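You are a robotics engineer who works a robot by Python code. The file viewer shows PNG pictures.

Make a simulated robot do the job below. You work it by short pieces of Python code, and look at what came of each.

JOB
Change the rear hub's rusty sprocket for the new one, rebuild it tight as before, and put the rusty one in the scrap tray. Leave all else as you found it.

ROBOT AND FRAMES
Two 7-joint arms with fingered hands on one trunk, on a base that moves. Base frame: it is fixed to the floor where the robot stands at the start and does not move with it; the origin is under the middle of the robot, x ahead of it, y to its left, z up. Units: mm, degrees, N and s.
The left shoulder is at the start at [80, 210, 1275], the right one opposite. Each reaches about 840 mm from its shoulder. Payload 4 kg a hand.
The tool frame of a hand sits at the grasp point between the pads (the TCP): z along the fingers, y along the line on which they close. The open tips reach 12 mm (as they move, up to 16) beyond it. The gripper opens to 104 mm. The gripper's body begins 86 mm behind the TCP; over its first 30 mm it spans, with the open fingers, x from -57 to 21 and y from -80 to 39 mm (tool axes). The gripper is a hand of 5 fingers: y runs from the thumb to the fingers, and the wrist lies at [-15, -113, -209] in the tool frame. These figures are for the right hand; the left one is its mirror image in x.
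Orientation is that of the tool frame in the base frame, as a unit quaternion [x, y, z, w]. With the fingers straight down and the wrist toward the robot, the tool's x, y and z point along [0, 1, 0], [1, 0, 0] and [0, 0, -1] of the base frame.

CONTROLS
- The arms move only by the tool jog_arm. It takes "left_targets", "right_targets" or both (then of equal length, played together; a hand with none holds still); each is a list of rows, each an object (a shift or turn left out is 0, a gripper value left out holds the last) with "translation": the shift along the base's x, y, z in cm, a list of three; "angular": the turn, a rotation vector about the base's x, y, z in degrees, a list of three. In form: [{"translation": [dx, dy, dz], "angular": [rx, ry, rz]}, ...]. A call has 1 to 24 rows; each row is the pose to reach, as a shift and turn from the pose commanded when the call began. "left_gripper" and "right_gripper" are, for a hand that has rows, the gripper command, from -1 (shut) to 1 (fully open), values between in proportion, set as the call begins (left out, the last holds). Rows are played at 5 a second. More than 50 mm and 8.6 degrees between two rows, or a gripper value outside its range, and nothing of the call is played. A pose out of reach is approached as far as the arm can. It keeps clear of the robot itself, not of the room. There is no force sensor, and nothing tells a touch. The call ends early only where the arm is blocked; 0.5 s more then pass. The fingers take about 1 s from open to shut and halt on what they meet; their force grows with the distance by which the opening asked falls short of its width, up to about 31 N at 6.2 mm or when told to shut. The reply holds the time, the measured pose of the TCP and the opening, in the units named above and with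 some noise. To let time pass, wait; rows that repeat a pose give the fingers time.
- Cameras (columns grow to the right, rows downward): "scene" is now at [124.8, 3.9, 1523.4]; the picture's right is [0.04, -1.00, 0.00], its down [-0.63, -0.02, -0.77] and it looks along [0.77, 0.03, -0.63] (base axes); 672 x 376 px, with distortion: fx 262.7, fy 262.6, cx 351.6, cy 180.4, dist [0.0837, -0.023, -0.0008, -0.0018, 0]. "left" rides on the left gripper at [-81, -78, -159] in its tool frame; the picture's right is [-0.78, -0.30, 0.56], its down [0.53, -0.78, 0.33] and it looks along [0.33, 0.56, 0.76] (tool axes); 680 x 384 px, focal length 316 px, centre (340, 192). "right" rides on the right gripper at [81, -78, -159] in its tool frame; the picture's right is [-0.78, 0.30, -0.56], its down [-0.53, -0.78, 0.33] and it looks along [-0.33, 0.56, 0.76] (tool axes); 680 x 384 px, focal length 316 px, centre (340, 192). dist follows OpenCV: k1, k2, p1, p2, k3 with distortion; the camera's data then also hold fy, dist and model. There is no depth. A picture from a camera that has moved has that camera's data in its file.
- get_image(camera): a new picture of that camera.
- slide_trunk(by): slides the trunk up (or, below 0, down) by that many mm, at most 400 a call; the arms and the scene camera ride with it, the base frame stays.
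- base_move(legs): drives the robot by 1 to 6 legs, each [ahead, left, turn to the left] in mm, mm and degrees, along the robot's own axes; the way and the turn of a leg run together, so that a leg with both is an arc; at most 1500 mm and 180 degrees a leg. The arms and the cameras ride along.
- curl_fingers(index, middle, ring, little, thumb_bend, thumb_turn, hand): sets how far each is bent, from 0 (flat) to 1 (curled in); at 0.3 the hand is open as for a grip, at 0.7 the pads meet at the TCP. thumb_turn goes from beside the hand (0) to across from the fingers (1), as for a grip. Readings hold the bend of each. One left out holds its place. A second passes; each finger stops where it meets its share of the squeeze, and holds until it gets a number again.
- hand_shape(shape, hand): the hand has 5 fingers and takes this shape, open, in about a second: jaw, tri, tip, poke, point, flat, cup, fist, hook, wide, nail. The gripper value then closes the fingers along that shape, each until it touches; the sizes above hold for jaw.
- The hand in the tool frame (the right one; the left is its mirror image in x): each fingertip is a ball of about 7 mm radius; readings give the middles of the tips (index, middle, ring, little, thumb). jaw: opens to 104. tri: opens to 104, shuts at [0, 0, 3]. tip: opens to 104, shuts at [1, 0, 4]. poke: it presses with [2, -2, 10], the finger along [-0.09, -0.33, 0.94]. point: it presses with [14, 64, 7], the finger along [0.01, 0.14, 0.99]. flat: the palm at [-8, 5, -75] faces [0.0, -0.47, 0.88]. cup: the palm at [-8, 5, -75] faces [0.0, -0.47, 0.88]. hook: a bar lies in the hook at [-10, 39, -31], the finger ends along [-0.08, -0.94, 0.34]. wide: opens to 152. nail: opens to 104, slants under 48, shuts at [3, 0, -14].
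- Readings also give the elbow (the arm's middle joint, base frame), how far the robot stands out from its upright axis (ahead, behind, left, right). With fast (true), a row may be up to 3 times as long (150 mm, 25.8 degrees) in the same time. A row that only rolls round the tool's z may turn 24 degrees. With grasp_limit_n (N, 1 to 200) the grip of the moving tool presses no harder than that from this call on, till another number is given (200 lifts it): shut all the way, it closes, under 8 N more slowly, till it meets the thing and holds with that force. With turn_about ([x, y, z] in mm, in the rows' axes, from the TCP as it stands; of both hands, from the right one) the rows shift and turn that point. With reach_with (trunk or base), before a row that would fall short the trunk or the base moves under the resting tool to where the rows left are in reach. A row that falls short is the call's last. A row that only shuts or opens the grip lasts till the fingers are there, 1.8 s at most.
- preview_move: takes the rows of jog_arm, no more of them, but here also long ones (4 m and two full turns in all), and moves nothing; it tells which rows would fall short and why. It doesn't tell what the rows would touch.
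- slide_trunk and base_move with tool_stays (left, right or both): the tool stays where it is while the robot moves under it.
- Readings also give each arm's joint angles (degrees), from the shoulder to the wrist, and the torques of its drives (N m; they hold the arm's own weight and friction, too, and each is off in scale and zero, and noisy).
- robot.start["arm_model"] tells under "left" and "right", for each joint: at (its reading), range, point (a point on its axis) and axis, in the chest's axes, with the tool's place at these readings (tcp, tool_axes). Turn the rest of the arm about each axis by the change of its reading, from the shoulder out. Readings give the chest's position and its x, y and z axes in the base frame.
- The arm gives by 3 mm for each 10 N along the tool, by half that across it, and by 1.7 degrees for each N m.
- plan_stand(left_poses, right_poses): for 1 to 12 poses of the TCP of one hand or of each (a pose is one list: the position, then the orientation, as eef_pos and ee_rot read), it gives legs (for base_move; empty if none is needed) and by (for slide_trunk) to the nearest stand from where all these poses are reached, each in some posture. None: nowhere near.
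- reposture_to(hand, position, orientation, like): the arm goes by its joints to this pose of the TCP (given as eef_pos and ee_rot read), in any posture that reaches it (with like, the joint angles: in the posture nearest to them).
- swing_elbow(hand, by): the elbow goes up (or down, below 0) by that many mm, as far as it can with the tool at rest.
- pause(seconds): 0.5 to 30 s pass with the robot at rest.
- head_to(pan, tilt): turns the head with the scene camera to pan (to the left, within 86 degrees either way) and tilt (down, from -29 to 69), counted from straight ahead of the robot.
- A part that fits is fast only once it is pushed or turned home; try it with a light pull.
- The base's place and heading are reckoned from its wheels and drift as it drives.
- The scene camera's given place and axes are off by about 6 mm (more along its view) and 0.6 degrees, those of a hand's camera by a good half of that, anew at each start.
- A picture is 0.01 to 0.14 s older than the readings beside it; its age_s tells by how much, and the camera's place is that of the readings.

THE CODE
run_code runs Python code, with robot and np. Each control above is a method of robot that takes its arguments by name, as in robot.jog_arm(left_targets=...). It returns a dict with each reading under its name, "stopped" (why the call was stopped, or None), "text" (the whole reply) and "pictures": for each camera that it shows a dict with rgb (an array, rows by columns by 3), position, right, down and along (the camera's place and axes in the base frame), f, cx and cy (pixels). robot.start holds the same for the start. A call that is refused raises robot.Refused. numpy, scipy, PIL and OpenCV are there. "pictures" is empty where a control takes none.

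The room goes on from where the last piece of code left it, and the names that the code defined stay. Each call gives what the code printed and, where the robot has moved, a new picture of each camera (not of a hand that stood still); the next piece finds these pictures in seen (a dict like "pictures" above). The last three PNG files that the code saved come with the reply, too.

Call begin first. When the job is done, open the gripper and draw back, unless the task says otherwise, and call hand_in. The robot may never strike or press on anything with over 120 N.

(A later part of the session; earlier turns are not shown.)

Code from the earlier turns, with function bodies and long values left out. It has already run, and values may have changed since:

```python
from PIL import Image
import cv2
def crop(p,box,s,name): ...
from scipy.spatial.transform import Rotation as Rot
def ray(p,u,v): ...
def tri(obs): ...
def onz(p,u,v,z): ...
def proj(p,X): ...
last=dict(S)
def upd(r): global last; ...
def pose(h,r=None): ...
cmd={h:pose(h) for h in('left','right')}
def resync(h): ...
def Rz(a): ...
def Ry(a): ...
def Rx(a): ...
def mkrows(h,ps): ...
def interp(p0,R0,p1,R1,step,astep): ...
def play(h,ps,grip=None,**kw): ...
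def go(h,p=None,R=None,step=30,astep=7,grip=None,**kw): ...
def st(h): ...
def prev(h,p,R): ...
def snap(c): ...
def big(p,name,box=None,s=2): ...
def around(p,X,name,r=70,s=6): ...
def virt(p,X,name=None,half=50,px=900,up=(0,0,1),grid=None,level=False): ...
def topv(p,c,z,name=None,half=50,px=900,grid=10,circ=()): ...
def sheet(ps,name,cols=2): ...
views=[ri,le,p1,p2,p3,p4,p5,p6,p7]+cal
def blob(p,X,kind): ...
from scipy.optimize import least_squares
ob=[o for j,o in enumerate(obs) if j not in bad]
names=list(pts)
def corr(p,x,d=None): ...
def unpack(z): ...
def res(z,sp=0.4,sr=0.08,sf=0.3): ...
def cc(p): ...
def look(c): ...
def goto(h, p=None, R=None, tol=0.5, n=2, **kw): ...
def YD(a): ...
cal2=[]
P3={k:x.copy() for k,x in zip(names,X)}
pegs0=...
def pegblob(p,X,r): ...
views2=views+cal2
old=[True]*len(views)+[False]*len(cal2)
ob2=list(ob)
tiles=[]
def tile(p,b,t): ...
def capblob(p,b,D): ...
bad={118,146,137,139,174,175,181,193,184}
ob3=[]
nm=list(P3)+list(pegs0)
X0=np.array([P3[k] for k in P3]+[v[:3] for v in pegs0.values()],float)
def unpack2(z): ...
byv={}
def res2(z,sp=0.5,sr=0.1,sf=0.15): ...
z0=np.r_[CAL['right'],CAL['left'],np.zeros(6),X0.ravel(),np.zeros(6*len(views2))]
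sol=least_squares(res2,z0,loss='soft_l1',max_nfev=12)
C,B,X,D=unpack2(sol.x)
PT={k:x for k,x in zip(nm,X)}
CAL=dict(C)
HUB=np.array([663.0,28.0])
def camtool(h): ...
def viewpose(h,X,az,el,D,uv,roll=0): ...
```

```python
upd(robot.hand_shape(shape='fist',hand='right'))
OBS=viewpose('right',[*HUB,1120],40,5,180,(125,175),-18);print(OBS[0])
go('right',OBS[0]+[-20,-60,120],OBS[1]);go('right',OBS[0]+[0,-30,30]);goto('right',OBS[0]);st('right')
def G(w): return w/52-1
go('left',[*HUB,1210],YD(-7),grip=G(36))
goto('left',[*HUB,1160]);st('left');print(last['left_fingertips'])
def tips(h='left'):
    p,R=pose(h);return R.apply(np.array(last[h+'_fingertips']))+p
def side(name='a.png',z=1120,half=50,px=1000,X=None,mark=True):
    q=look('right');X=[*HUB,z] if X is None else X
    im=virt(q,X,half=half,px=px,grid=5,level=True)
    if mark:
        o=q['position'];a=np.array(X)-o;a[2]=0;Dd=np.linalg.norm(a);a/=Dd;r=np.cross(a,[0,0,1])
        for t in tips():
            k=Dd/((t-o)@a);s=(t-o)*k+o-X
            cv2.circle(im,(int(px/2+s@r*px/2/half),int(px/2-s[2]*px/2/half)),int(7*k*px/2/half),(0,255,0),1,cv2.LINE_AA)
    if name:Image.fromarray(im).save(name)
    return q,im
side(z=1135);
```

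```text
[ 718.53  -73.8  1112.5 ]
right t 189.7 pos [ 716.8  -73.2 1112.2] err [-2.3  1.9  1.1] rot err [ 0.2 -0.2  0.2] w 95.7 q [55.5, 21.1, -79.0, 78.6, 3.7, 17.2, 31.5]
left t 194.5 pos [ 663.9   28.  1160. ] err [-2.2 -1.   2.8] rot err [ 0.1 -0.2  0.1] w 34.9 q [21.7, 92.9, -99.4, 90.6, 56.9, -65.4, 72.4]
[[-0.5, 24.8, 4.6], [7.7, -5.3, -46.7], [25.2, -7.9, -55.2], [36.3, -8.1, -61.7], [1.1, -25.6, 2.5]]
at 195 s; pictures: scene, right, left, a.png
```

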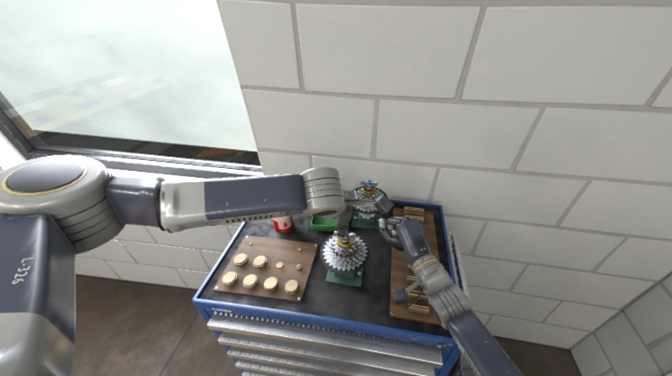

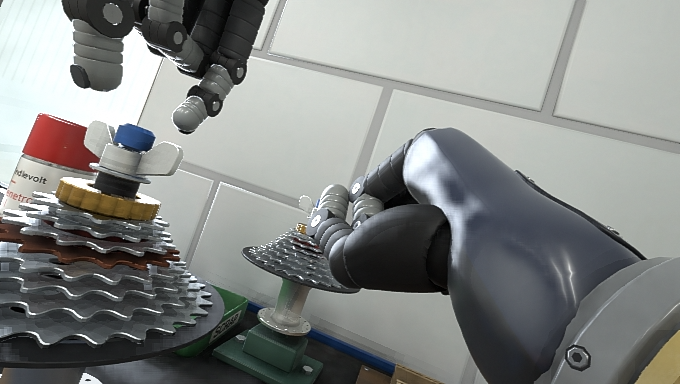

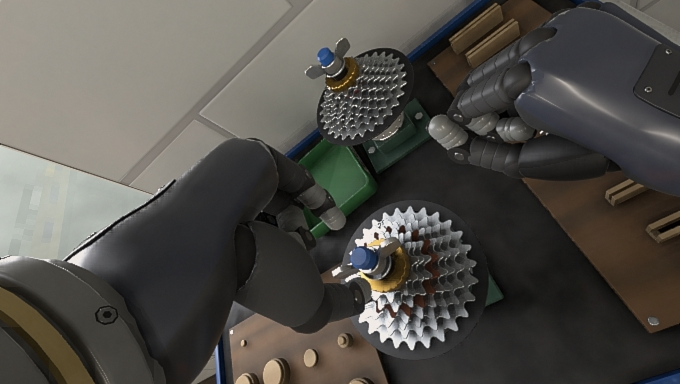

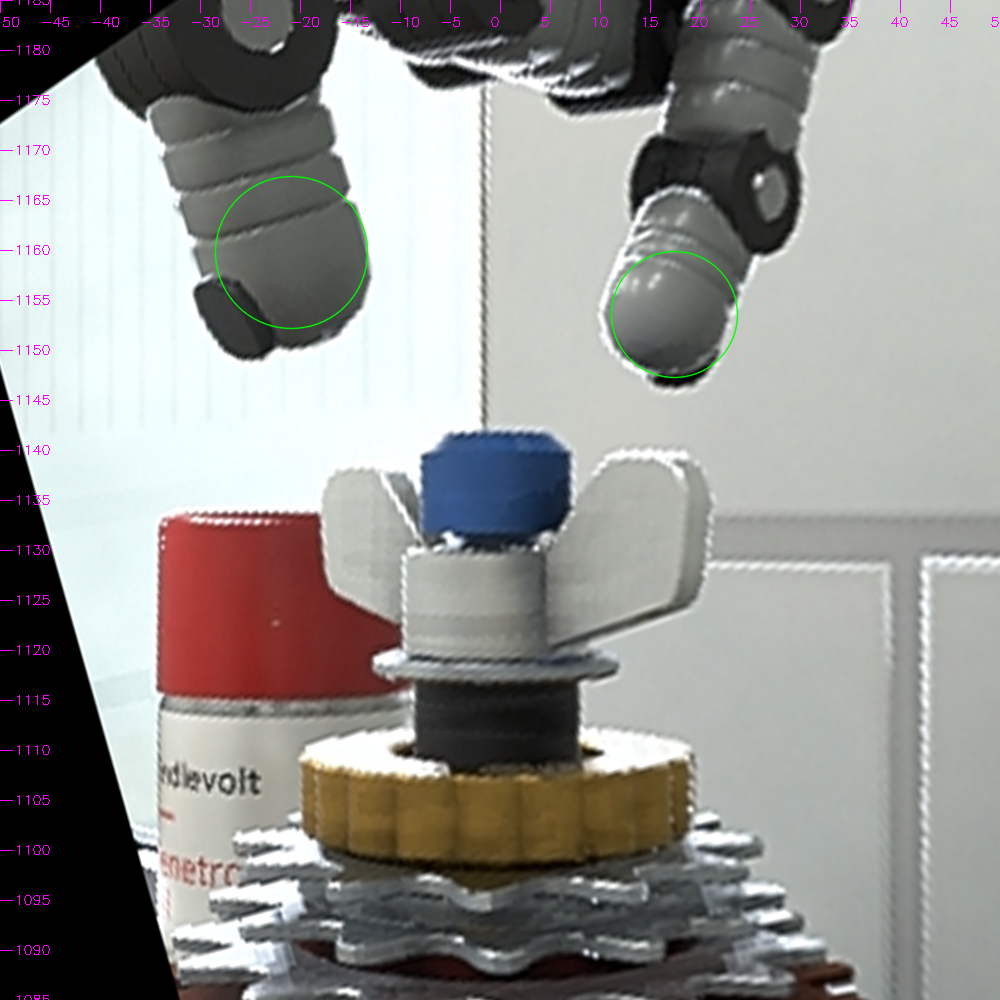

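```python
def close(h='left',n=None,g=-1):
    kw={} if n is None else {'grasp_limit_n':n}
    r=play(h,[cmd[h]],g,**kw);r=play(h,[cmd[h]]*2)
    print('closed w',last[h+'_width'],'tips',last[h+'_fingertips'][:2],last[h+'_fingertips'][4]);return r
def rel(d,h='left',R=None,**kw): return go(h,cmd[h][0]+np.array(d,float),R,**kw)
goto('left',[*HUB,1138.5],step=10);close(n=12);st('left');print(last['left_joint torques'])
_,a=side(None,z=1135,half=40,px=800)
rel([0,0,4],step=2);st('left');print(last['left_joint torques'],last['left_fingertips'])
_,b=side(None,z=1135,half=40,px=800)
Image.fromarray(np.hstack([a,b])).save('a.png')
```

```text
closed w 11.1 tips [[-0.7, 14.2, 4.9], [7.4, -3.4, -56.2]] [0.7, -12.0, 2.3]
left t 198.8 pos [ 662.8   27.2 1138.6] err [-0.9 -2.   3.3] rot err [-0.  -0.3  0.1] w 11.1 q [21.7, 90.1, -101.1, 90.6, 53.4, -64.3, 74.0]
[0.34, 10.91, 5.03, 1.34, -0.4, -0.06, 0.24]
left t 199.5 pos [ 663.    28.6 1139.5] err [-0.7 -0.6  0.2] rot err [ 0.2 -0.2  0.1] w 11.1 q [21.7, 90.3, -100.9, 90.8, 53.8, -64.7, 73.8]
[0.0, 13.24, 6.38, 1.38, -0.81, 0.13, 0.23] [[-0.7, 14.2, 4.9], [7.6, -3.1, -57.9], [24.3, -4.8, -66.1], [36.3, -5.4, -70.3], [0.7, -12.0, 2.3]]
at 199 s; pictures: scene, left, a.png
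```

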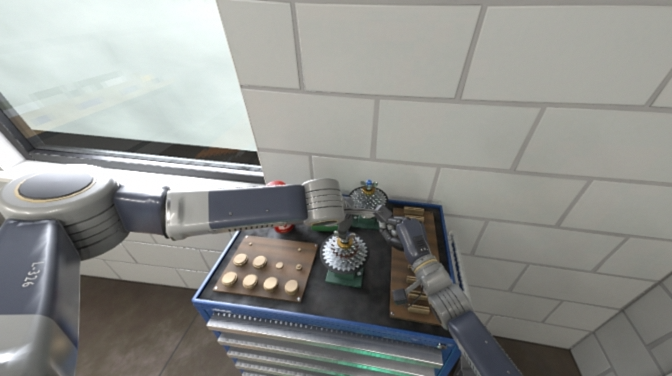

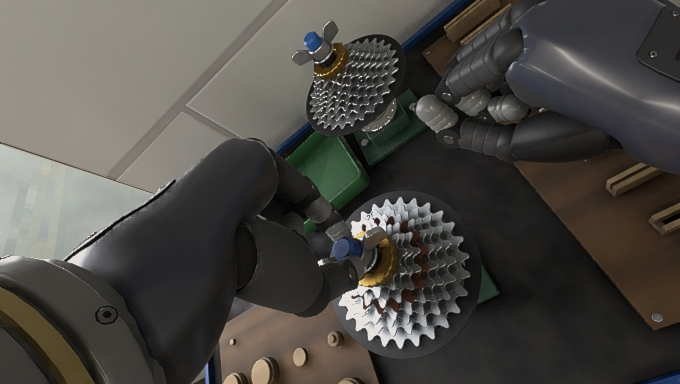

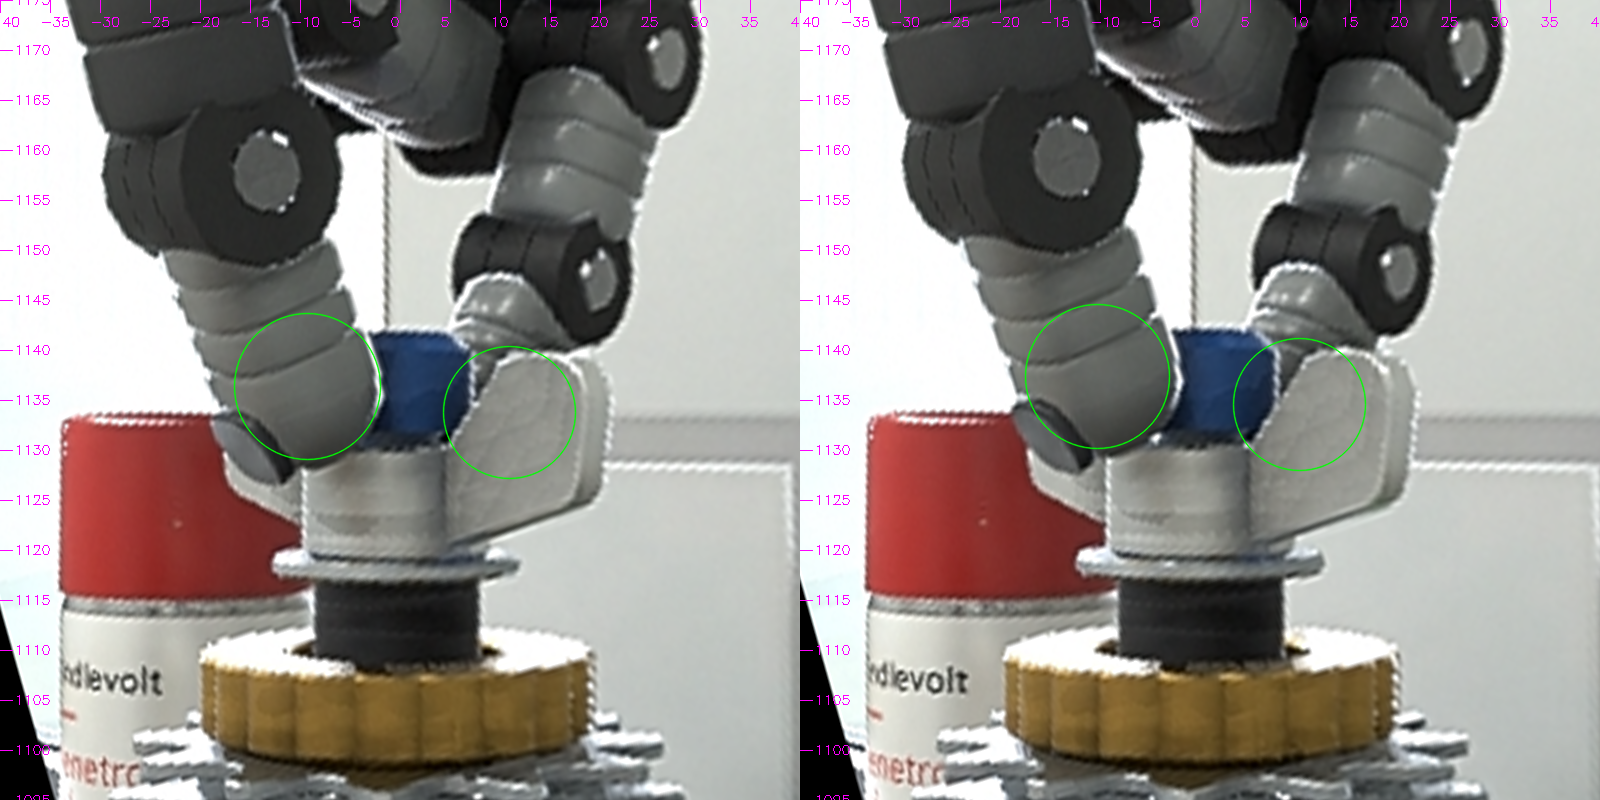

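```python
close(n=18)
ims=[]
for i in range(2):
    rel([0,0,2],step=2);st('left');print(last['left_joint torques'],last['left_fingertips'])
    ims.append(side(None,z=1135,half=30,px=600)[1])
Image.fromarray(np.hstack(ims)).save('a.png')
```

```text
closed w 8.3 tips [[-1.2, 11.4, 3.9], [7.6, -3.1, -57.9]] [-0.1, -11.5, 2.7]
left t 201.5 pos [ 662.    28.6 1144.4] err [-1.7 -0.6  3.1] rot err [-0.1 -0.1  0.1] w 9.3 q [21.8, 90.7, -100.4, 90.7, 54.4, -64.9, 73.3]
[-0.43, 11.58, 5.05, 0.91, -0.67, 0.02, 0.21] [[-1.2, 11.4, 3.9], [8.9, -3.6, -59.0], [24.6, -4.6, -66.3], [36.3, -5.4, -70.3], [-0.1, -11.5, 2.7]]
left t 202.1 pos [ 660.7   27.7 1146.3] err [-3.  -1.5  3. ] rot err [0.  0.  0.1] w 10.9 q [21.7, 90.8, -100.1, 90.6, 54.8, -65.1, 73.1]
[0.18, 12.46, 5.72, 0.65, -0.81, 0.27, 0.23] [[-1.2, 11.4, 3.9], [8.9, -3.6, -59.0], [24.6, -4.6, -66.3], [36.3, -5.4, -70.3], [-0.8, -11.5, 2.5]]
at 202 s; pictures: scene, left, a.png
```

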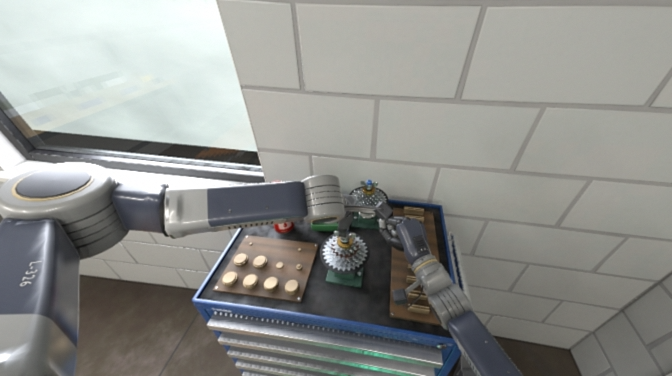

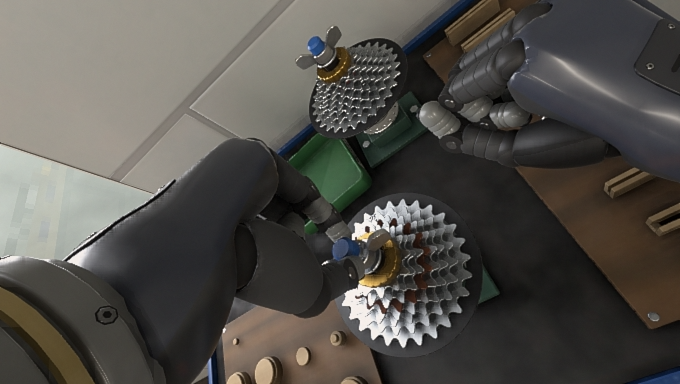

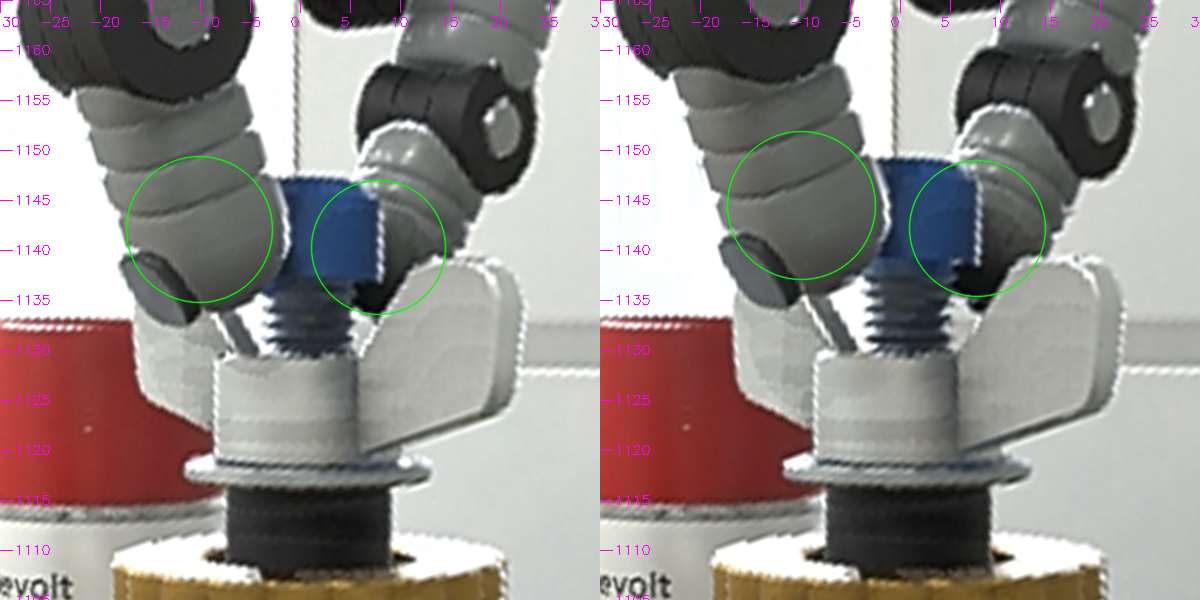

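```python
rel([0,0,12],step=4);close(n=10);rel([0,0,10],step=5);st('left')
q,a=side(None,z=1145,half=35,px=700)
l=look('left');p_,R_=pose('left');b=virt(l,p_+[0,0,-4],half=35,px=700,grid=5)
Image.fromarray(np.hstack([a,b])).save('a.png')
rel([0,0,30]);go('left',[700,300,1190]);go('left',[745,327,1100],YD(-7));goto('left',[*PT['H'][:2],1000]);st('left')
l=look('left');topv(l,PT['H'][:2],970,'b.png',half=30,px=720,grid=5,circ=(4,))
```

```text
closed w 12.1 tips [[-1.0, 13.0, 4.3], [8.9, -3.1, -58.1]] [-0.6, -13.1, 3.1]
left t 205.6 pos [ 663.3   29.3 1168.7] err [-0.4  0.1  3.4] rot err [0.  0.  0.1] w 12.7 q [22.0, 94.3, -98.5, 90.9, 58.7, -66.2, 71.6]
left t 213.4 pos [ 748.1  326.7 1000.3] err [-3.  -2.5  2.6] rot err [ 0.1 -0.1  0.1] w 8.4 q [48.4, 71.1, -101.7, 57.2, 73.6, -33.4, 9.6]
at 213 s; pictures: scene, left, a.png, b.png
```

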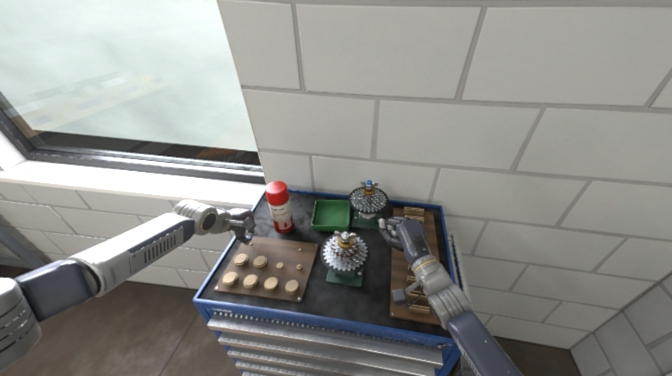

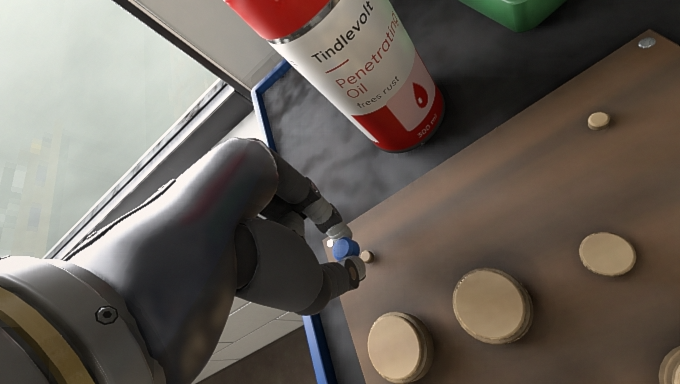

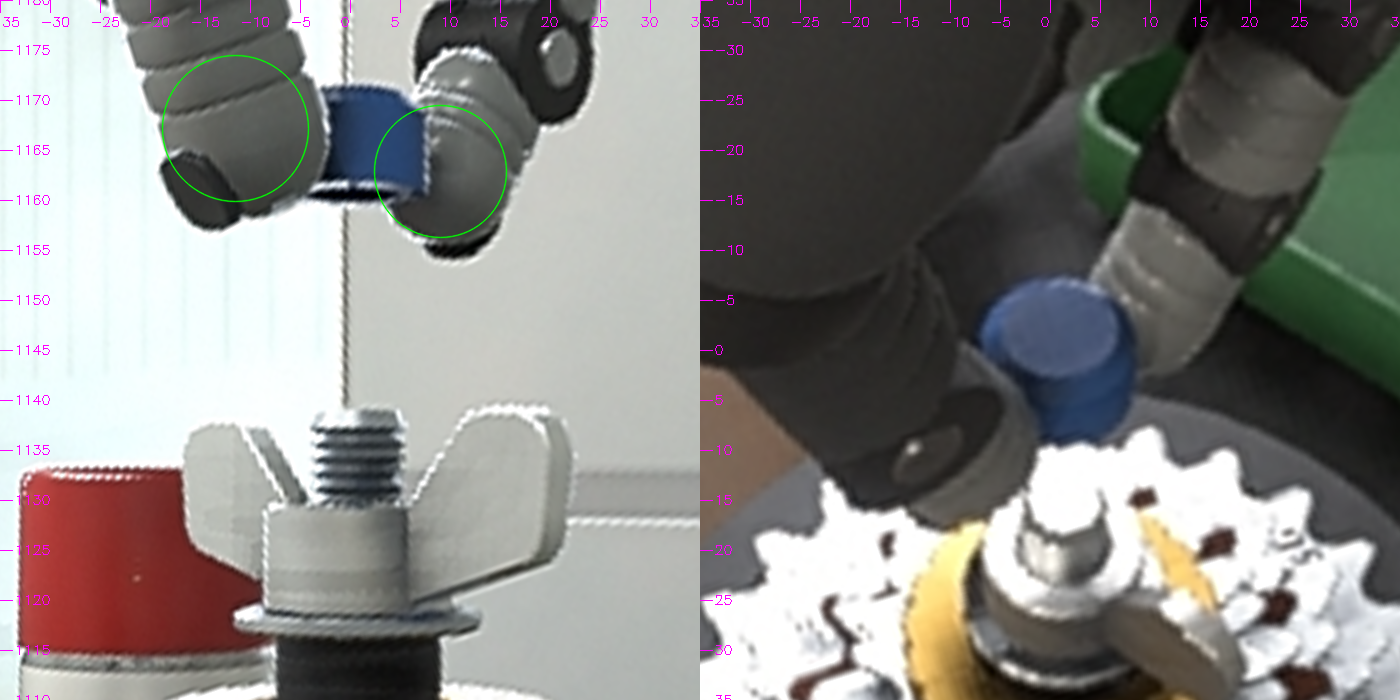

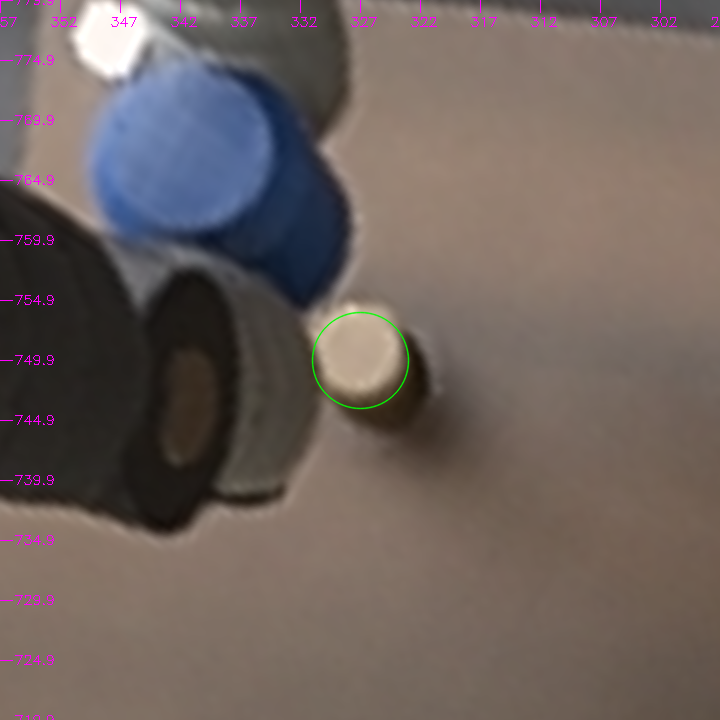

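```python
def reproj(p,xy,z0,z1):
    o=p['position'];X=np.array([*xy,z0]);return (o+(X-o)*(z1-o[2])/(z0-o[2]))[:2]
capxy=reproj(l,[767.5,341.5],970,pose('left')[0][2]+2);print(capxy,capxy-pose('left')[0][:2])
d=np.array([750.7,327.1])-capxy;print(d)
rel([*d,-16],step=6);st('left')
l=look('left');p_=pose('left')[0]
a=topv(l,PT['H'][:2],970,half=20,px=600,grid=5,circ=(4,));b=topv(l,PT['H'][:2],p_[2]+2,half=20,px=600,grid=5,circ=(5.7,))
Image.fromarray(np.hstack([a,b])).save('a.png')
```

```text
[749.06 326.74] [0.96 0.04]
[1.64 0.36]
left t 214.4 pos [749.9 327.5 984.7] err [-2.8 -2.1  3. ] rot err [ 0.1 -0.1  0.1] w 9.6 q [47.2, 69.1, -101.4, 54.3, 73.7, -31.9, 7.8]
at 214 s; pictures: scene, left, a.png
```

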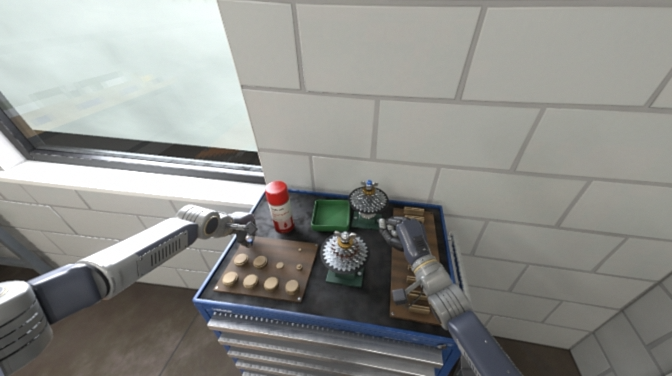

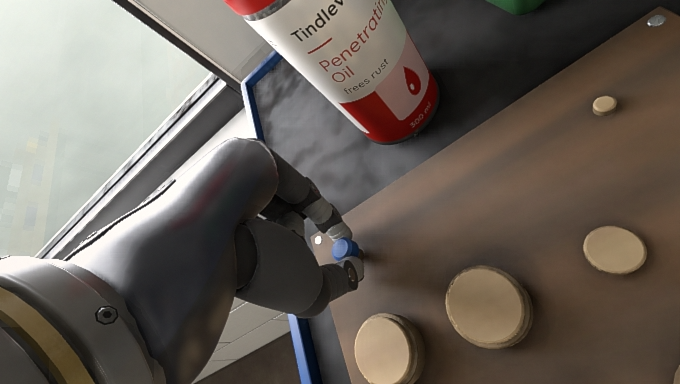

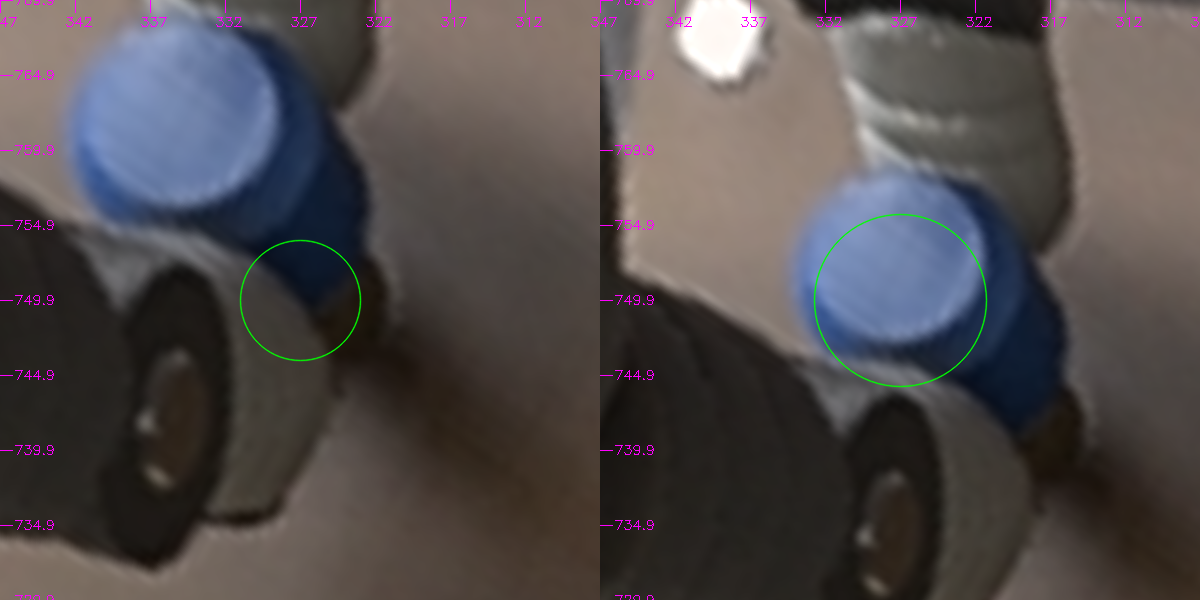

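```python
for i in range(4):
    rel([0,0,-2]);st('left');print(last['left_joint torques'][1:4])
l=look('left');a=virt(l,pose('left')[0]+[0,0,-4],half=25,px=600)
def release(w,h='left'):
    play(h,[cmd[h]]*3,G(w),grasp_limit_n=200)
release(26)
l=look('left');b=virt(l,pose('left')[0]+[0,0,-4],half=25,px=600)
rel([0,0,30],step=8)
l=look('left');c_=virt(l,PT['H'],half=25,px=600)
Image.fromarray(np.hstack([a,b,c_])).save('a.png')
```

```text
left t 214.9 pos [750.1 327.3 982. ] err [-2.6 -2.3  2.3] rot err [ 0.1 -0.1  0.1] w 9.6 q [47.2, 68.9, -101.5, 54.4, 73.5, -31.8, 7.9]
[13.89, 4.4, 2.64]
left t 215.5 pos [751.4 329.  981.8] err [-1.3 -0.6  4.1] rot err [ 0.1 -0.1  0. ] w 9.6 q [47.1, 68.6, -101.4, 53.9, 73.7, -31.6, 7.4]
[13.49, 4.57, 2.16]
left t 216.1 pos [751.9 328.7 981.6] err [-0.8 -0.9  5.9] rot err [-0.  -0.2  0.1] w 9.6 q [46.9, 68.5, -101.3, 53.6, 73.6, -31.5, 7.4]
[11.68, 3.19, 2.55]
left t 216.5 pos [751.1 328.  979.5] err [-1.6 -1.6  5.8] rot err [-0.  -0.3 -0.1] w 9.7 q [47.0, 68.4, -101.2, 53.5, 73.6, -31.3, 7.2]
[10.68, 2.34, 1.41]
at 220 s; pictures: scene, left, a.png
```

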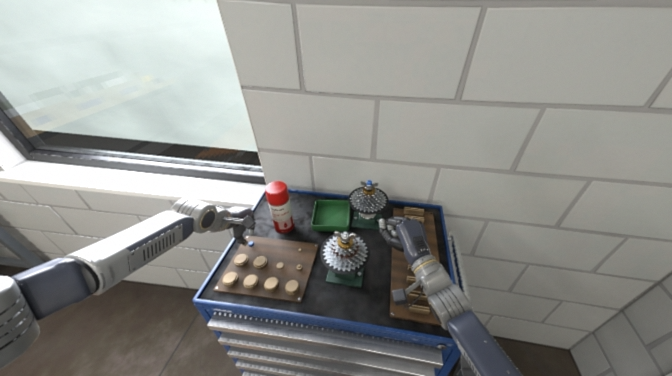

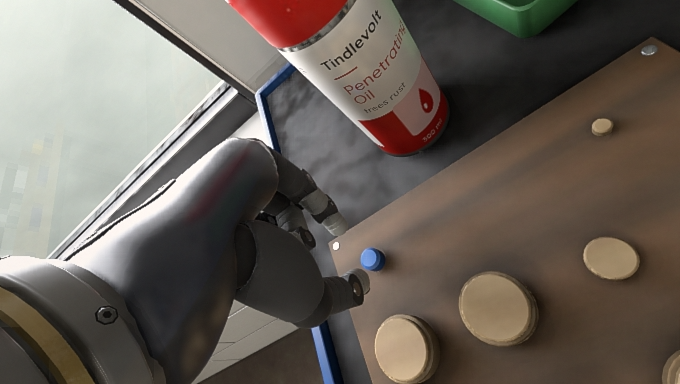

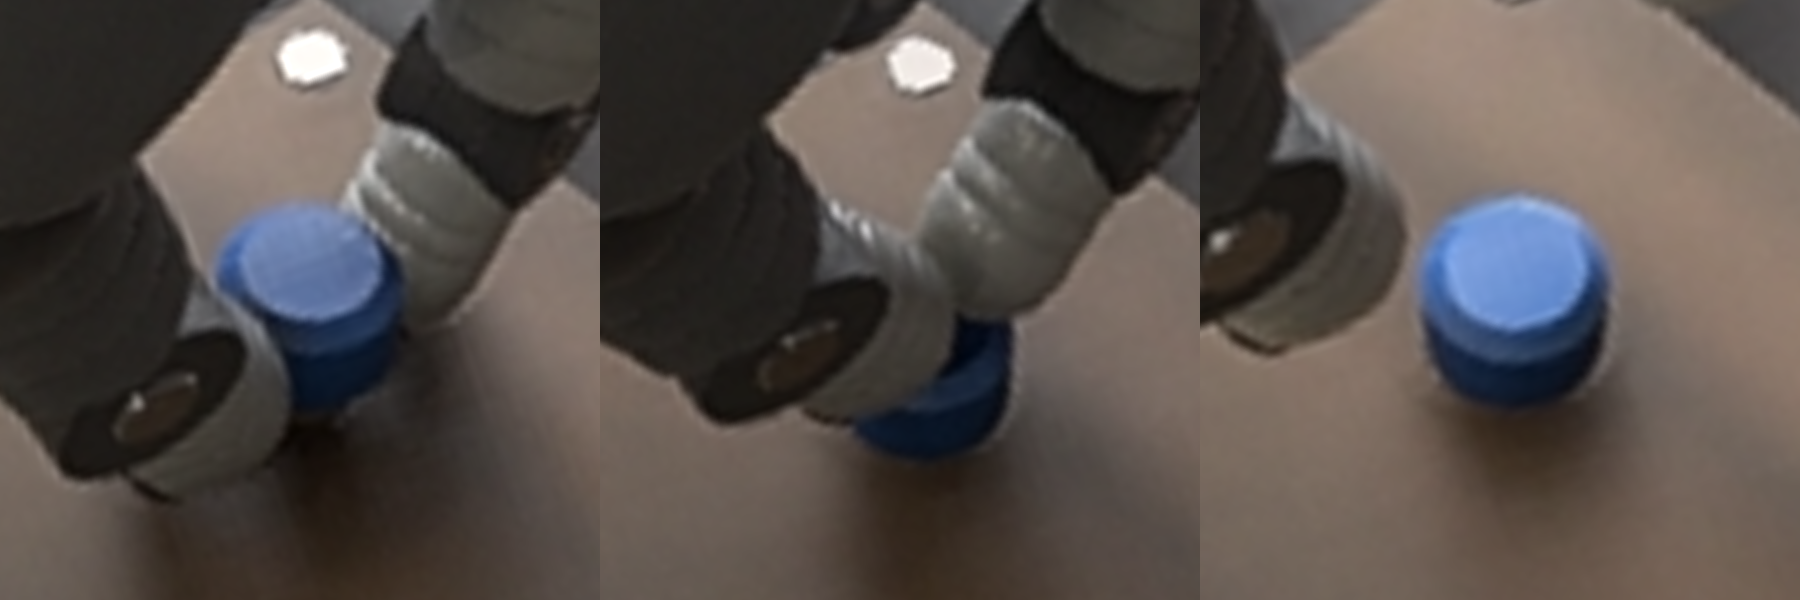

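```python
def release(w,h='left'):
    play(h,[cmd[h]],G(w));play(h,[cmd[h]]*2)
rel([-30,0,60]);go('left',[680,280,1190]);go('left',[*HUB,1190],YD(30),grip=G(25))
goto('left',[*HUB,1160]);goto('left',[*HUB,1135],step=8);st('left');print(last['left_joint torques'],last['left_fingertips'])
def turn(a,h='left',dz=0,astep=8,**kw):
    return go(h,cmd[h][0]+[0,0,dz],Rz(a)*cmd[h][1],astep=astep,**kw)
def yawof(R): 
    y=R.apply([0,1,0]);return round(float(np.degrees(np.arctan2(y[1],y[0]))),1)
def topl(z,half=35,px=600,c=None,circ=()):
    return topv(look('left'),HUB if c is None else c,z,half=half,px=px,grid=10,circ=circ)
ims=[topl(1136)];ims2=[side(None,z=1135,half=35,px=600)[1]]
for a in (25,12):
    turn(a,astep=5);st('left');print(yawof(pose('left')[1]),last['left_joint torques'],last['left_fingertips'])
    ims.append(topl(1136));ims2.append(side(None,z=1135,half=35,px=600)[1])
Image.fromarray(np.vstack([np.hstack(ims),np.hstack(ims2)])).save('a.png')
```

```text
left t 228.4 pos [ 662.9   28.4 1134.9] err [-1.  -0.8  1.5] rot err [ 0.   0.  -0.3] w 26.0 q [7.9, 90.6, -102.1, 80.5, 56.5, -87.7, 106.7]
[0.26, 13.14, 4.47, 0.99, -1.06, -0.15, 0.28] [[0.1, 19.9, 3.6], [7.9, -4.4, -47.3], [25.2, -8.2, -56.1], [36.9, -8.1, -62.2], [-0.5, -20.8, 2.9]]
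left t 229.9 pos [ 662.7   26.9 1136.5] err [-1.2 -2.3  3.1] rot err [ 0.  -0.3  0.3] w 26.0 q [-0.7, 87.5, -98.3, 67.1, 59.7, -101.7, 122.4]
55.3 [0.63, 14.3, 4.05, 1.34, -0.88, -0.4, 0.2] [[0.1, 19.9, 3.6], [7.9, -4.4, -47.3], [25.2, -8.2, -56.1], [36.9, -8.1, -62.2], [-0.5, -20.8, 2.9]]
left t 231.0 pos [ 663.1   27.4 1135.9] err [-0.8 -1.8  2.5] rot err [-0.  -0.1 -0.2] w 27.4 q [-4.4, 86.3, -96.1, 59.6, 61.3, -106.8, 128.6]
66.8 [-0.19, 13.61, 4.0, 1.55, -0.35, -0.99, 0.24] [[-1.6, 20.0, 4.0], [7.9, -4.4, -47.3], [25.2, -8.2, -56.1], [36.9, -8.1, -62.2], [2.4, -20.9, 3.1]]
at 231 s; pictures: scene, left, a.png
```

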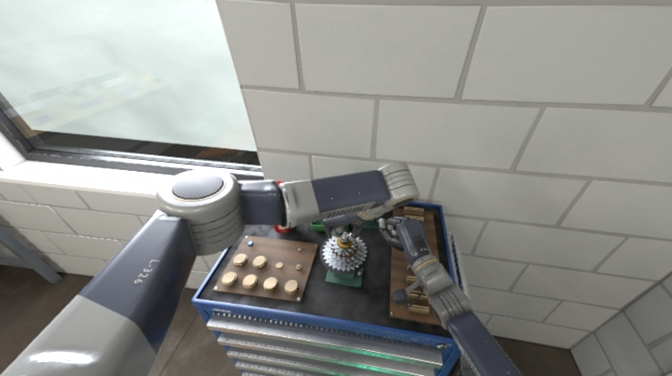

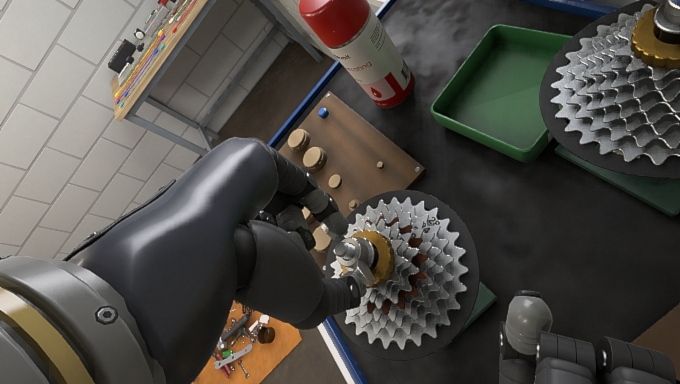

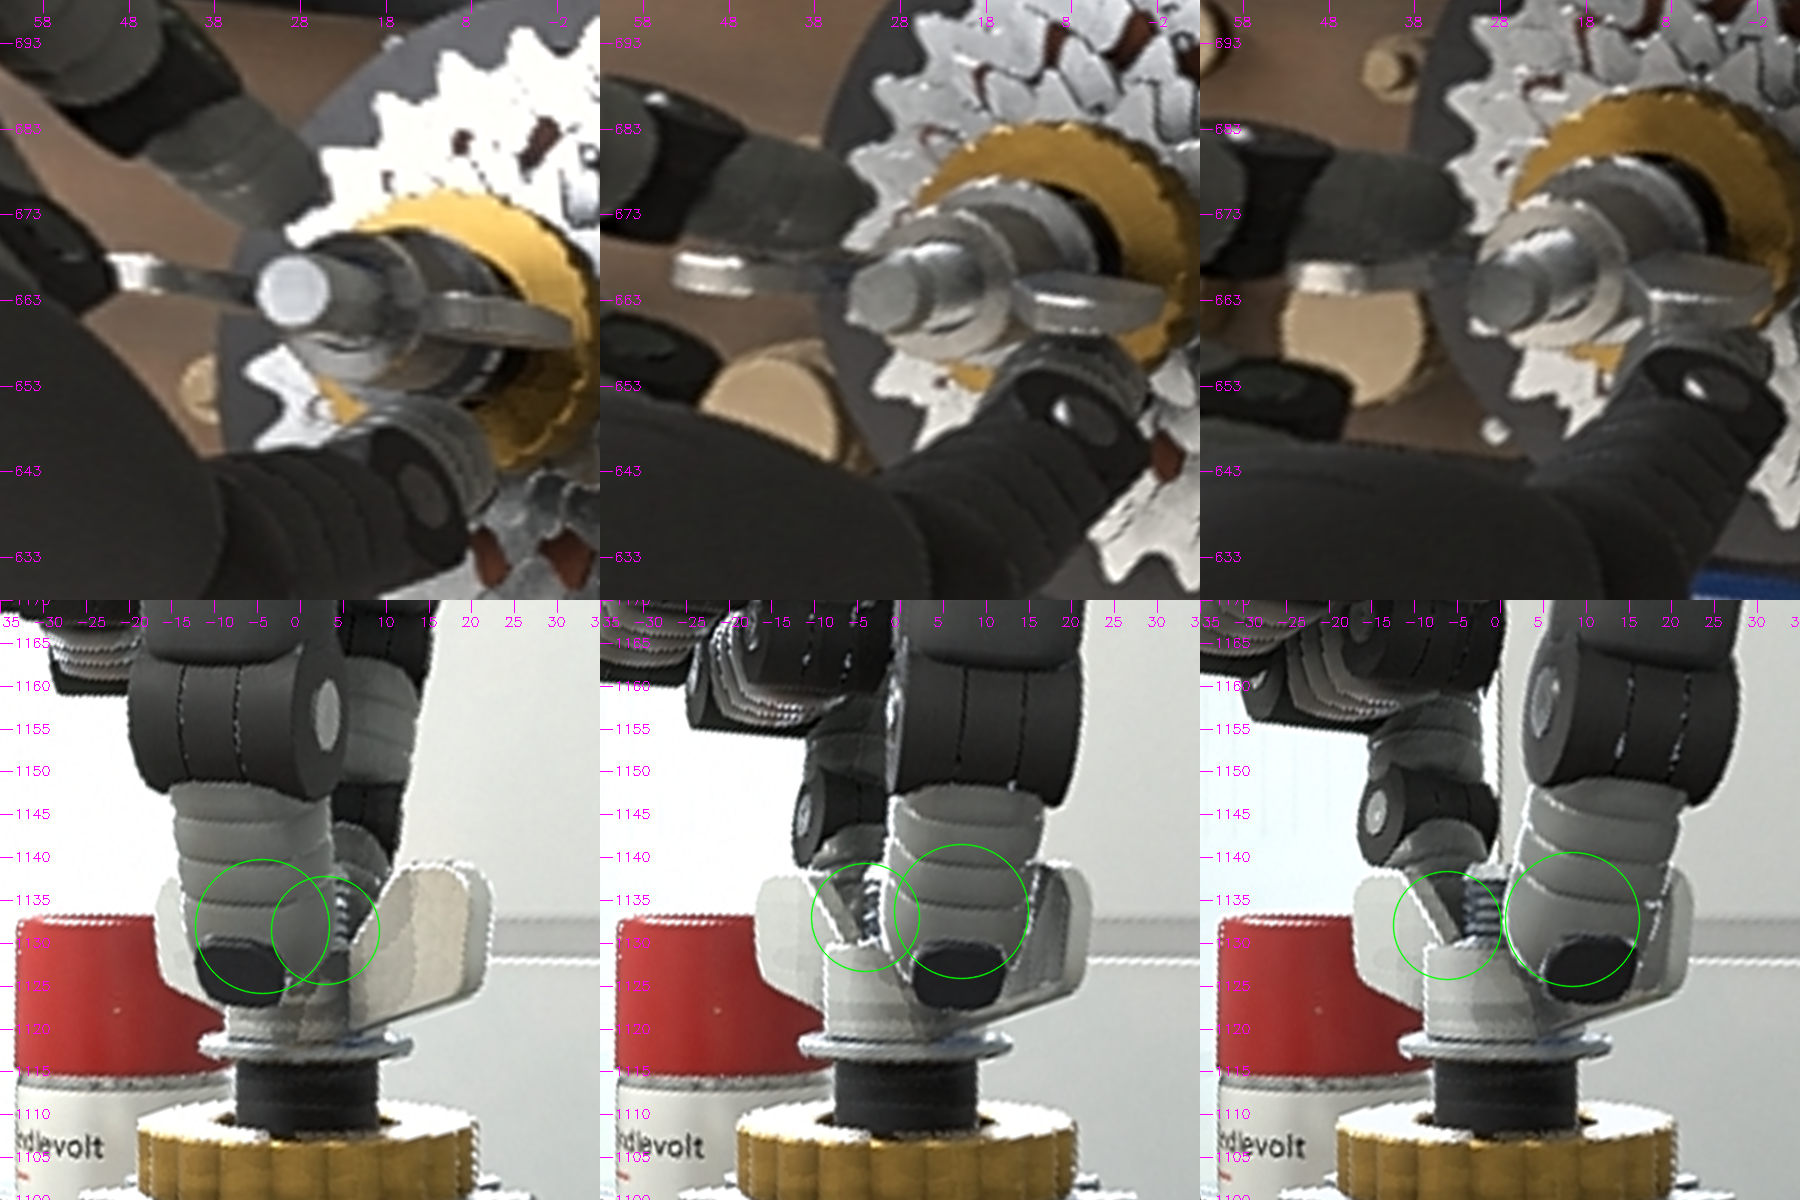

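```python
ims=[];ims2=[]
for a in (6,6,6):
    turn(a,astep=3);st('left');print(yawof(pose('left')[1]),last['left_joint torques'],last['left_fingertips'][0],last['left_fingertips'][4])
    ims.append(topl(1136,px=500));ims2.append(side(None,z=1135,half=35,px=500)[1])
Image.fromarray(np.vstack([np.hstack(ims),np.hstack(ims2)])).save('a.png')
```

```text
left t 231.9 pos [ 665.   28. 1137.] err [ 1.1 -1.2  3.6] rot err [-0.1 -0.3 -0.2] w 16.9 q [-6.3, 85.8, -94.9, 55.4, 61.8, -109.0, 131.6]
72.8 [-0.82, 11.74, 3.45, 2.62, 1.0, -1.35, 0.11] [-2.3, 9.6, 1.5] [5.1, -8.2, 0.8]
left t 233.0 pos [ 666.5   27.  1137. ] err [ 2.6 -2.2  3.6] rot err [-0.3 -0.4 -0.1] w 15.4 q [-8.0, 85.7, -94.1, 51.0, 63.3, -110.9, 134.8]
78.9 [-2.18, 11.16, 3.47, 2.31, 1.07, -1.32, 0.01] [-2.3, 9.8, 3.2] [3.3, -10.7, 1.0]
left t 233.9 pos [ 666.5   26.9 1136.7] err [ 2.6 -2.3  3.3] rot err [ 0.1 -0.2 -0.3] w 17.5 q [-10.2, 85.1, -92.9, 45.9, 64.0, -112.7, 137.3]
84.7 [-1.46, 11.42, 3.18, 2.16, 0.86, -1.33, 0.07] [-2.6, 10.4, 3.2] [5.4, -9.1, 0.4]
at 234 s; pictures: scene, left, a.png
```

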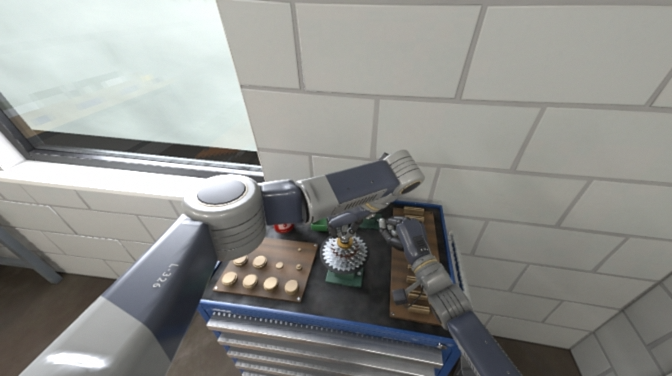

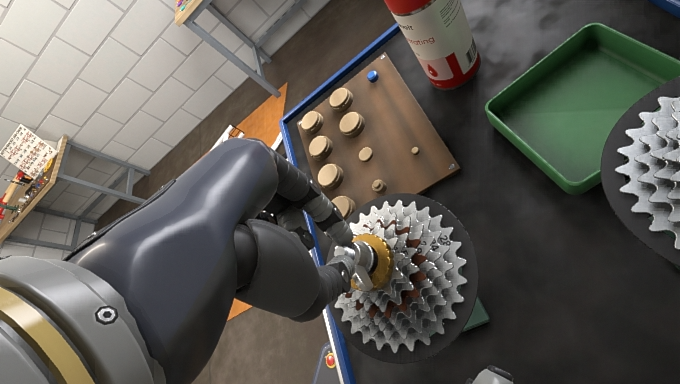

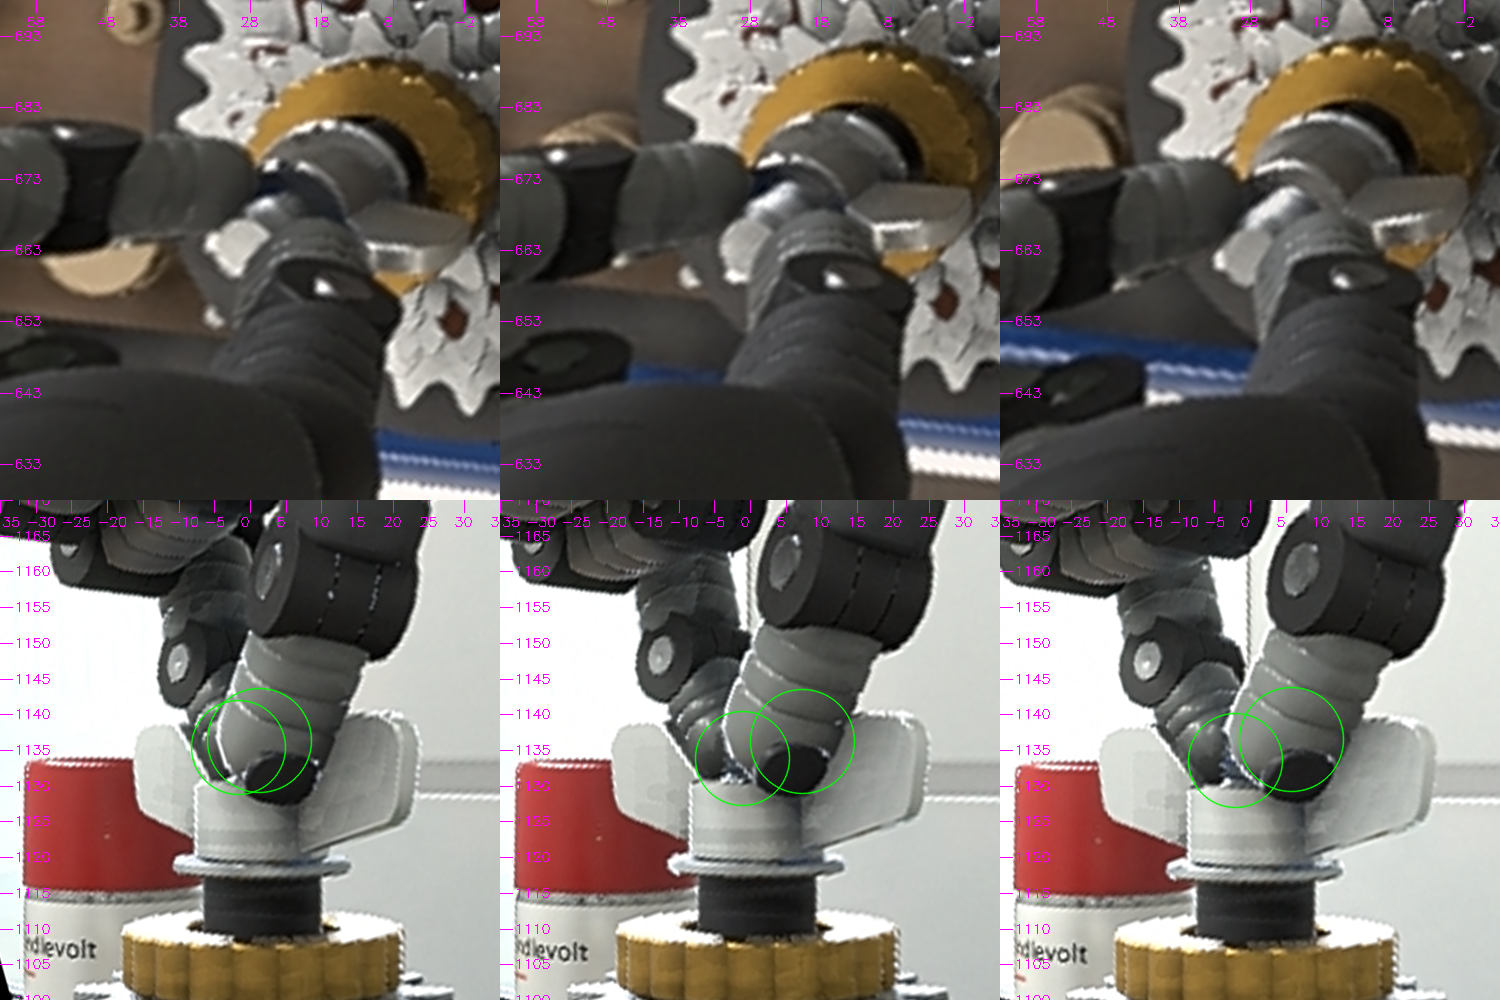

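```python
turn(-10);release(60);print(last['left_width']);rel([0,0,30],step=10);go('left',None,YD(35));st('left')
l=look('left');a=topv(l,HUB,1137,half=35,px=700,grid=10,circ=(4.6,26));b=side(None,z=1130,half=35,px=700)[1]
Image.fromarray(np.hstack([a,b])).save('a.png')
```

```text
60.8
left t 238.7 pos [ 661.8   29.2 1165.9] err [-2.1  0.   2.5] rot err [ 0.3  0.3 -0. ] w 60.8 q [6.2, 94.4, -100.1, 78.7, 61.0, -92.8, 108.6]
at 239 s; pictures: scene, left, a.png
```

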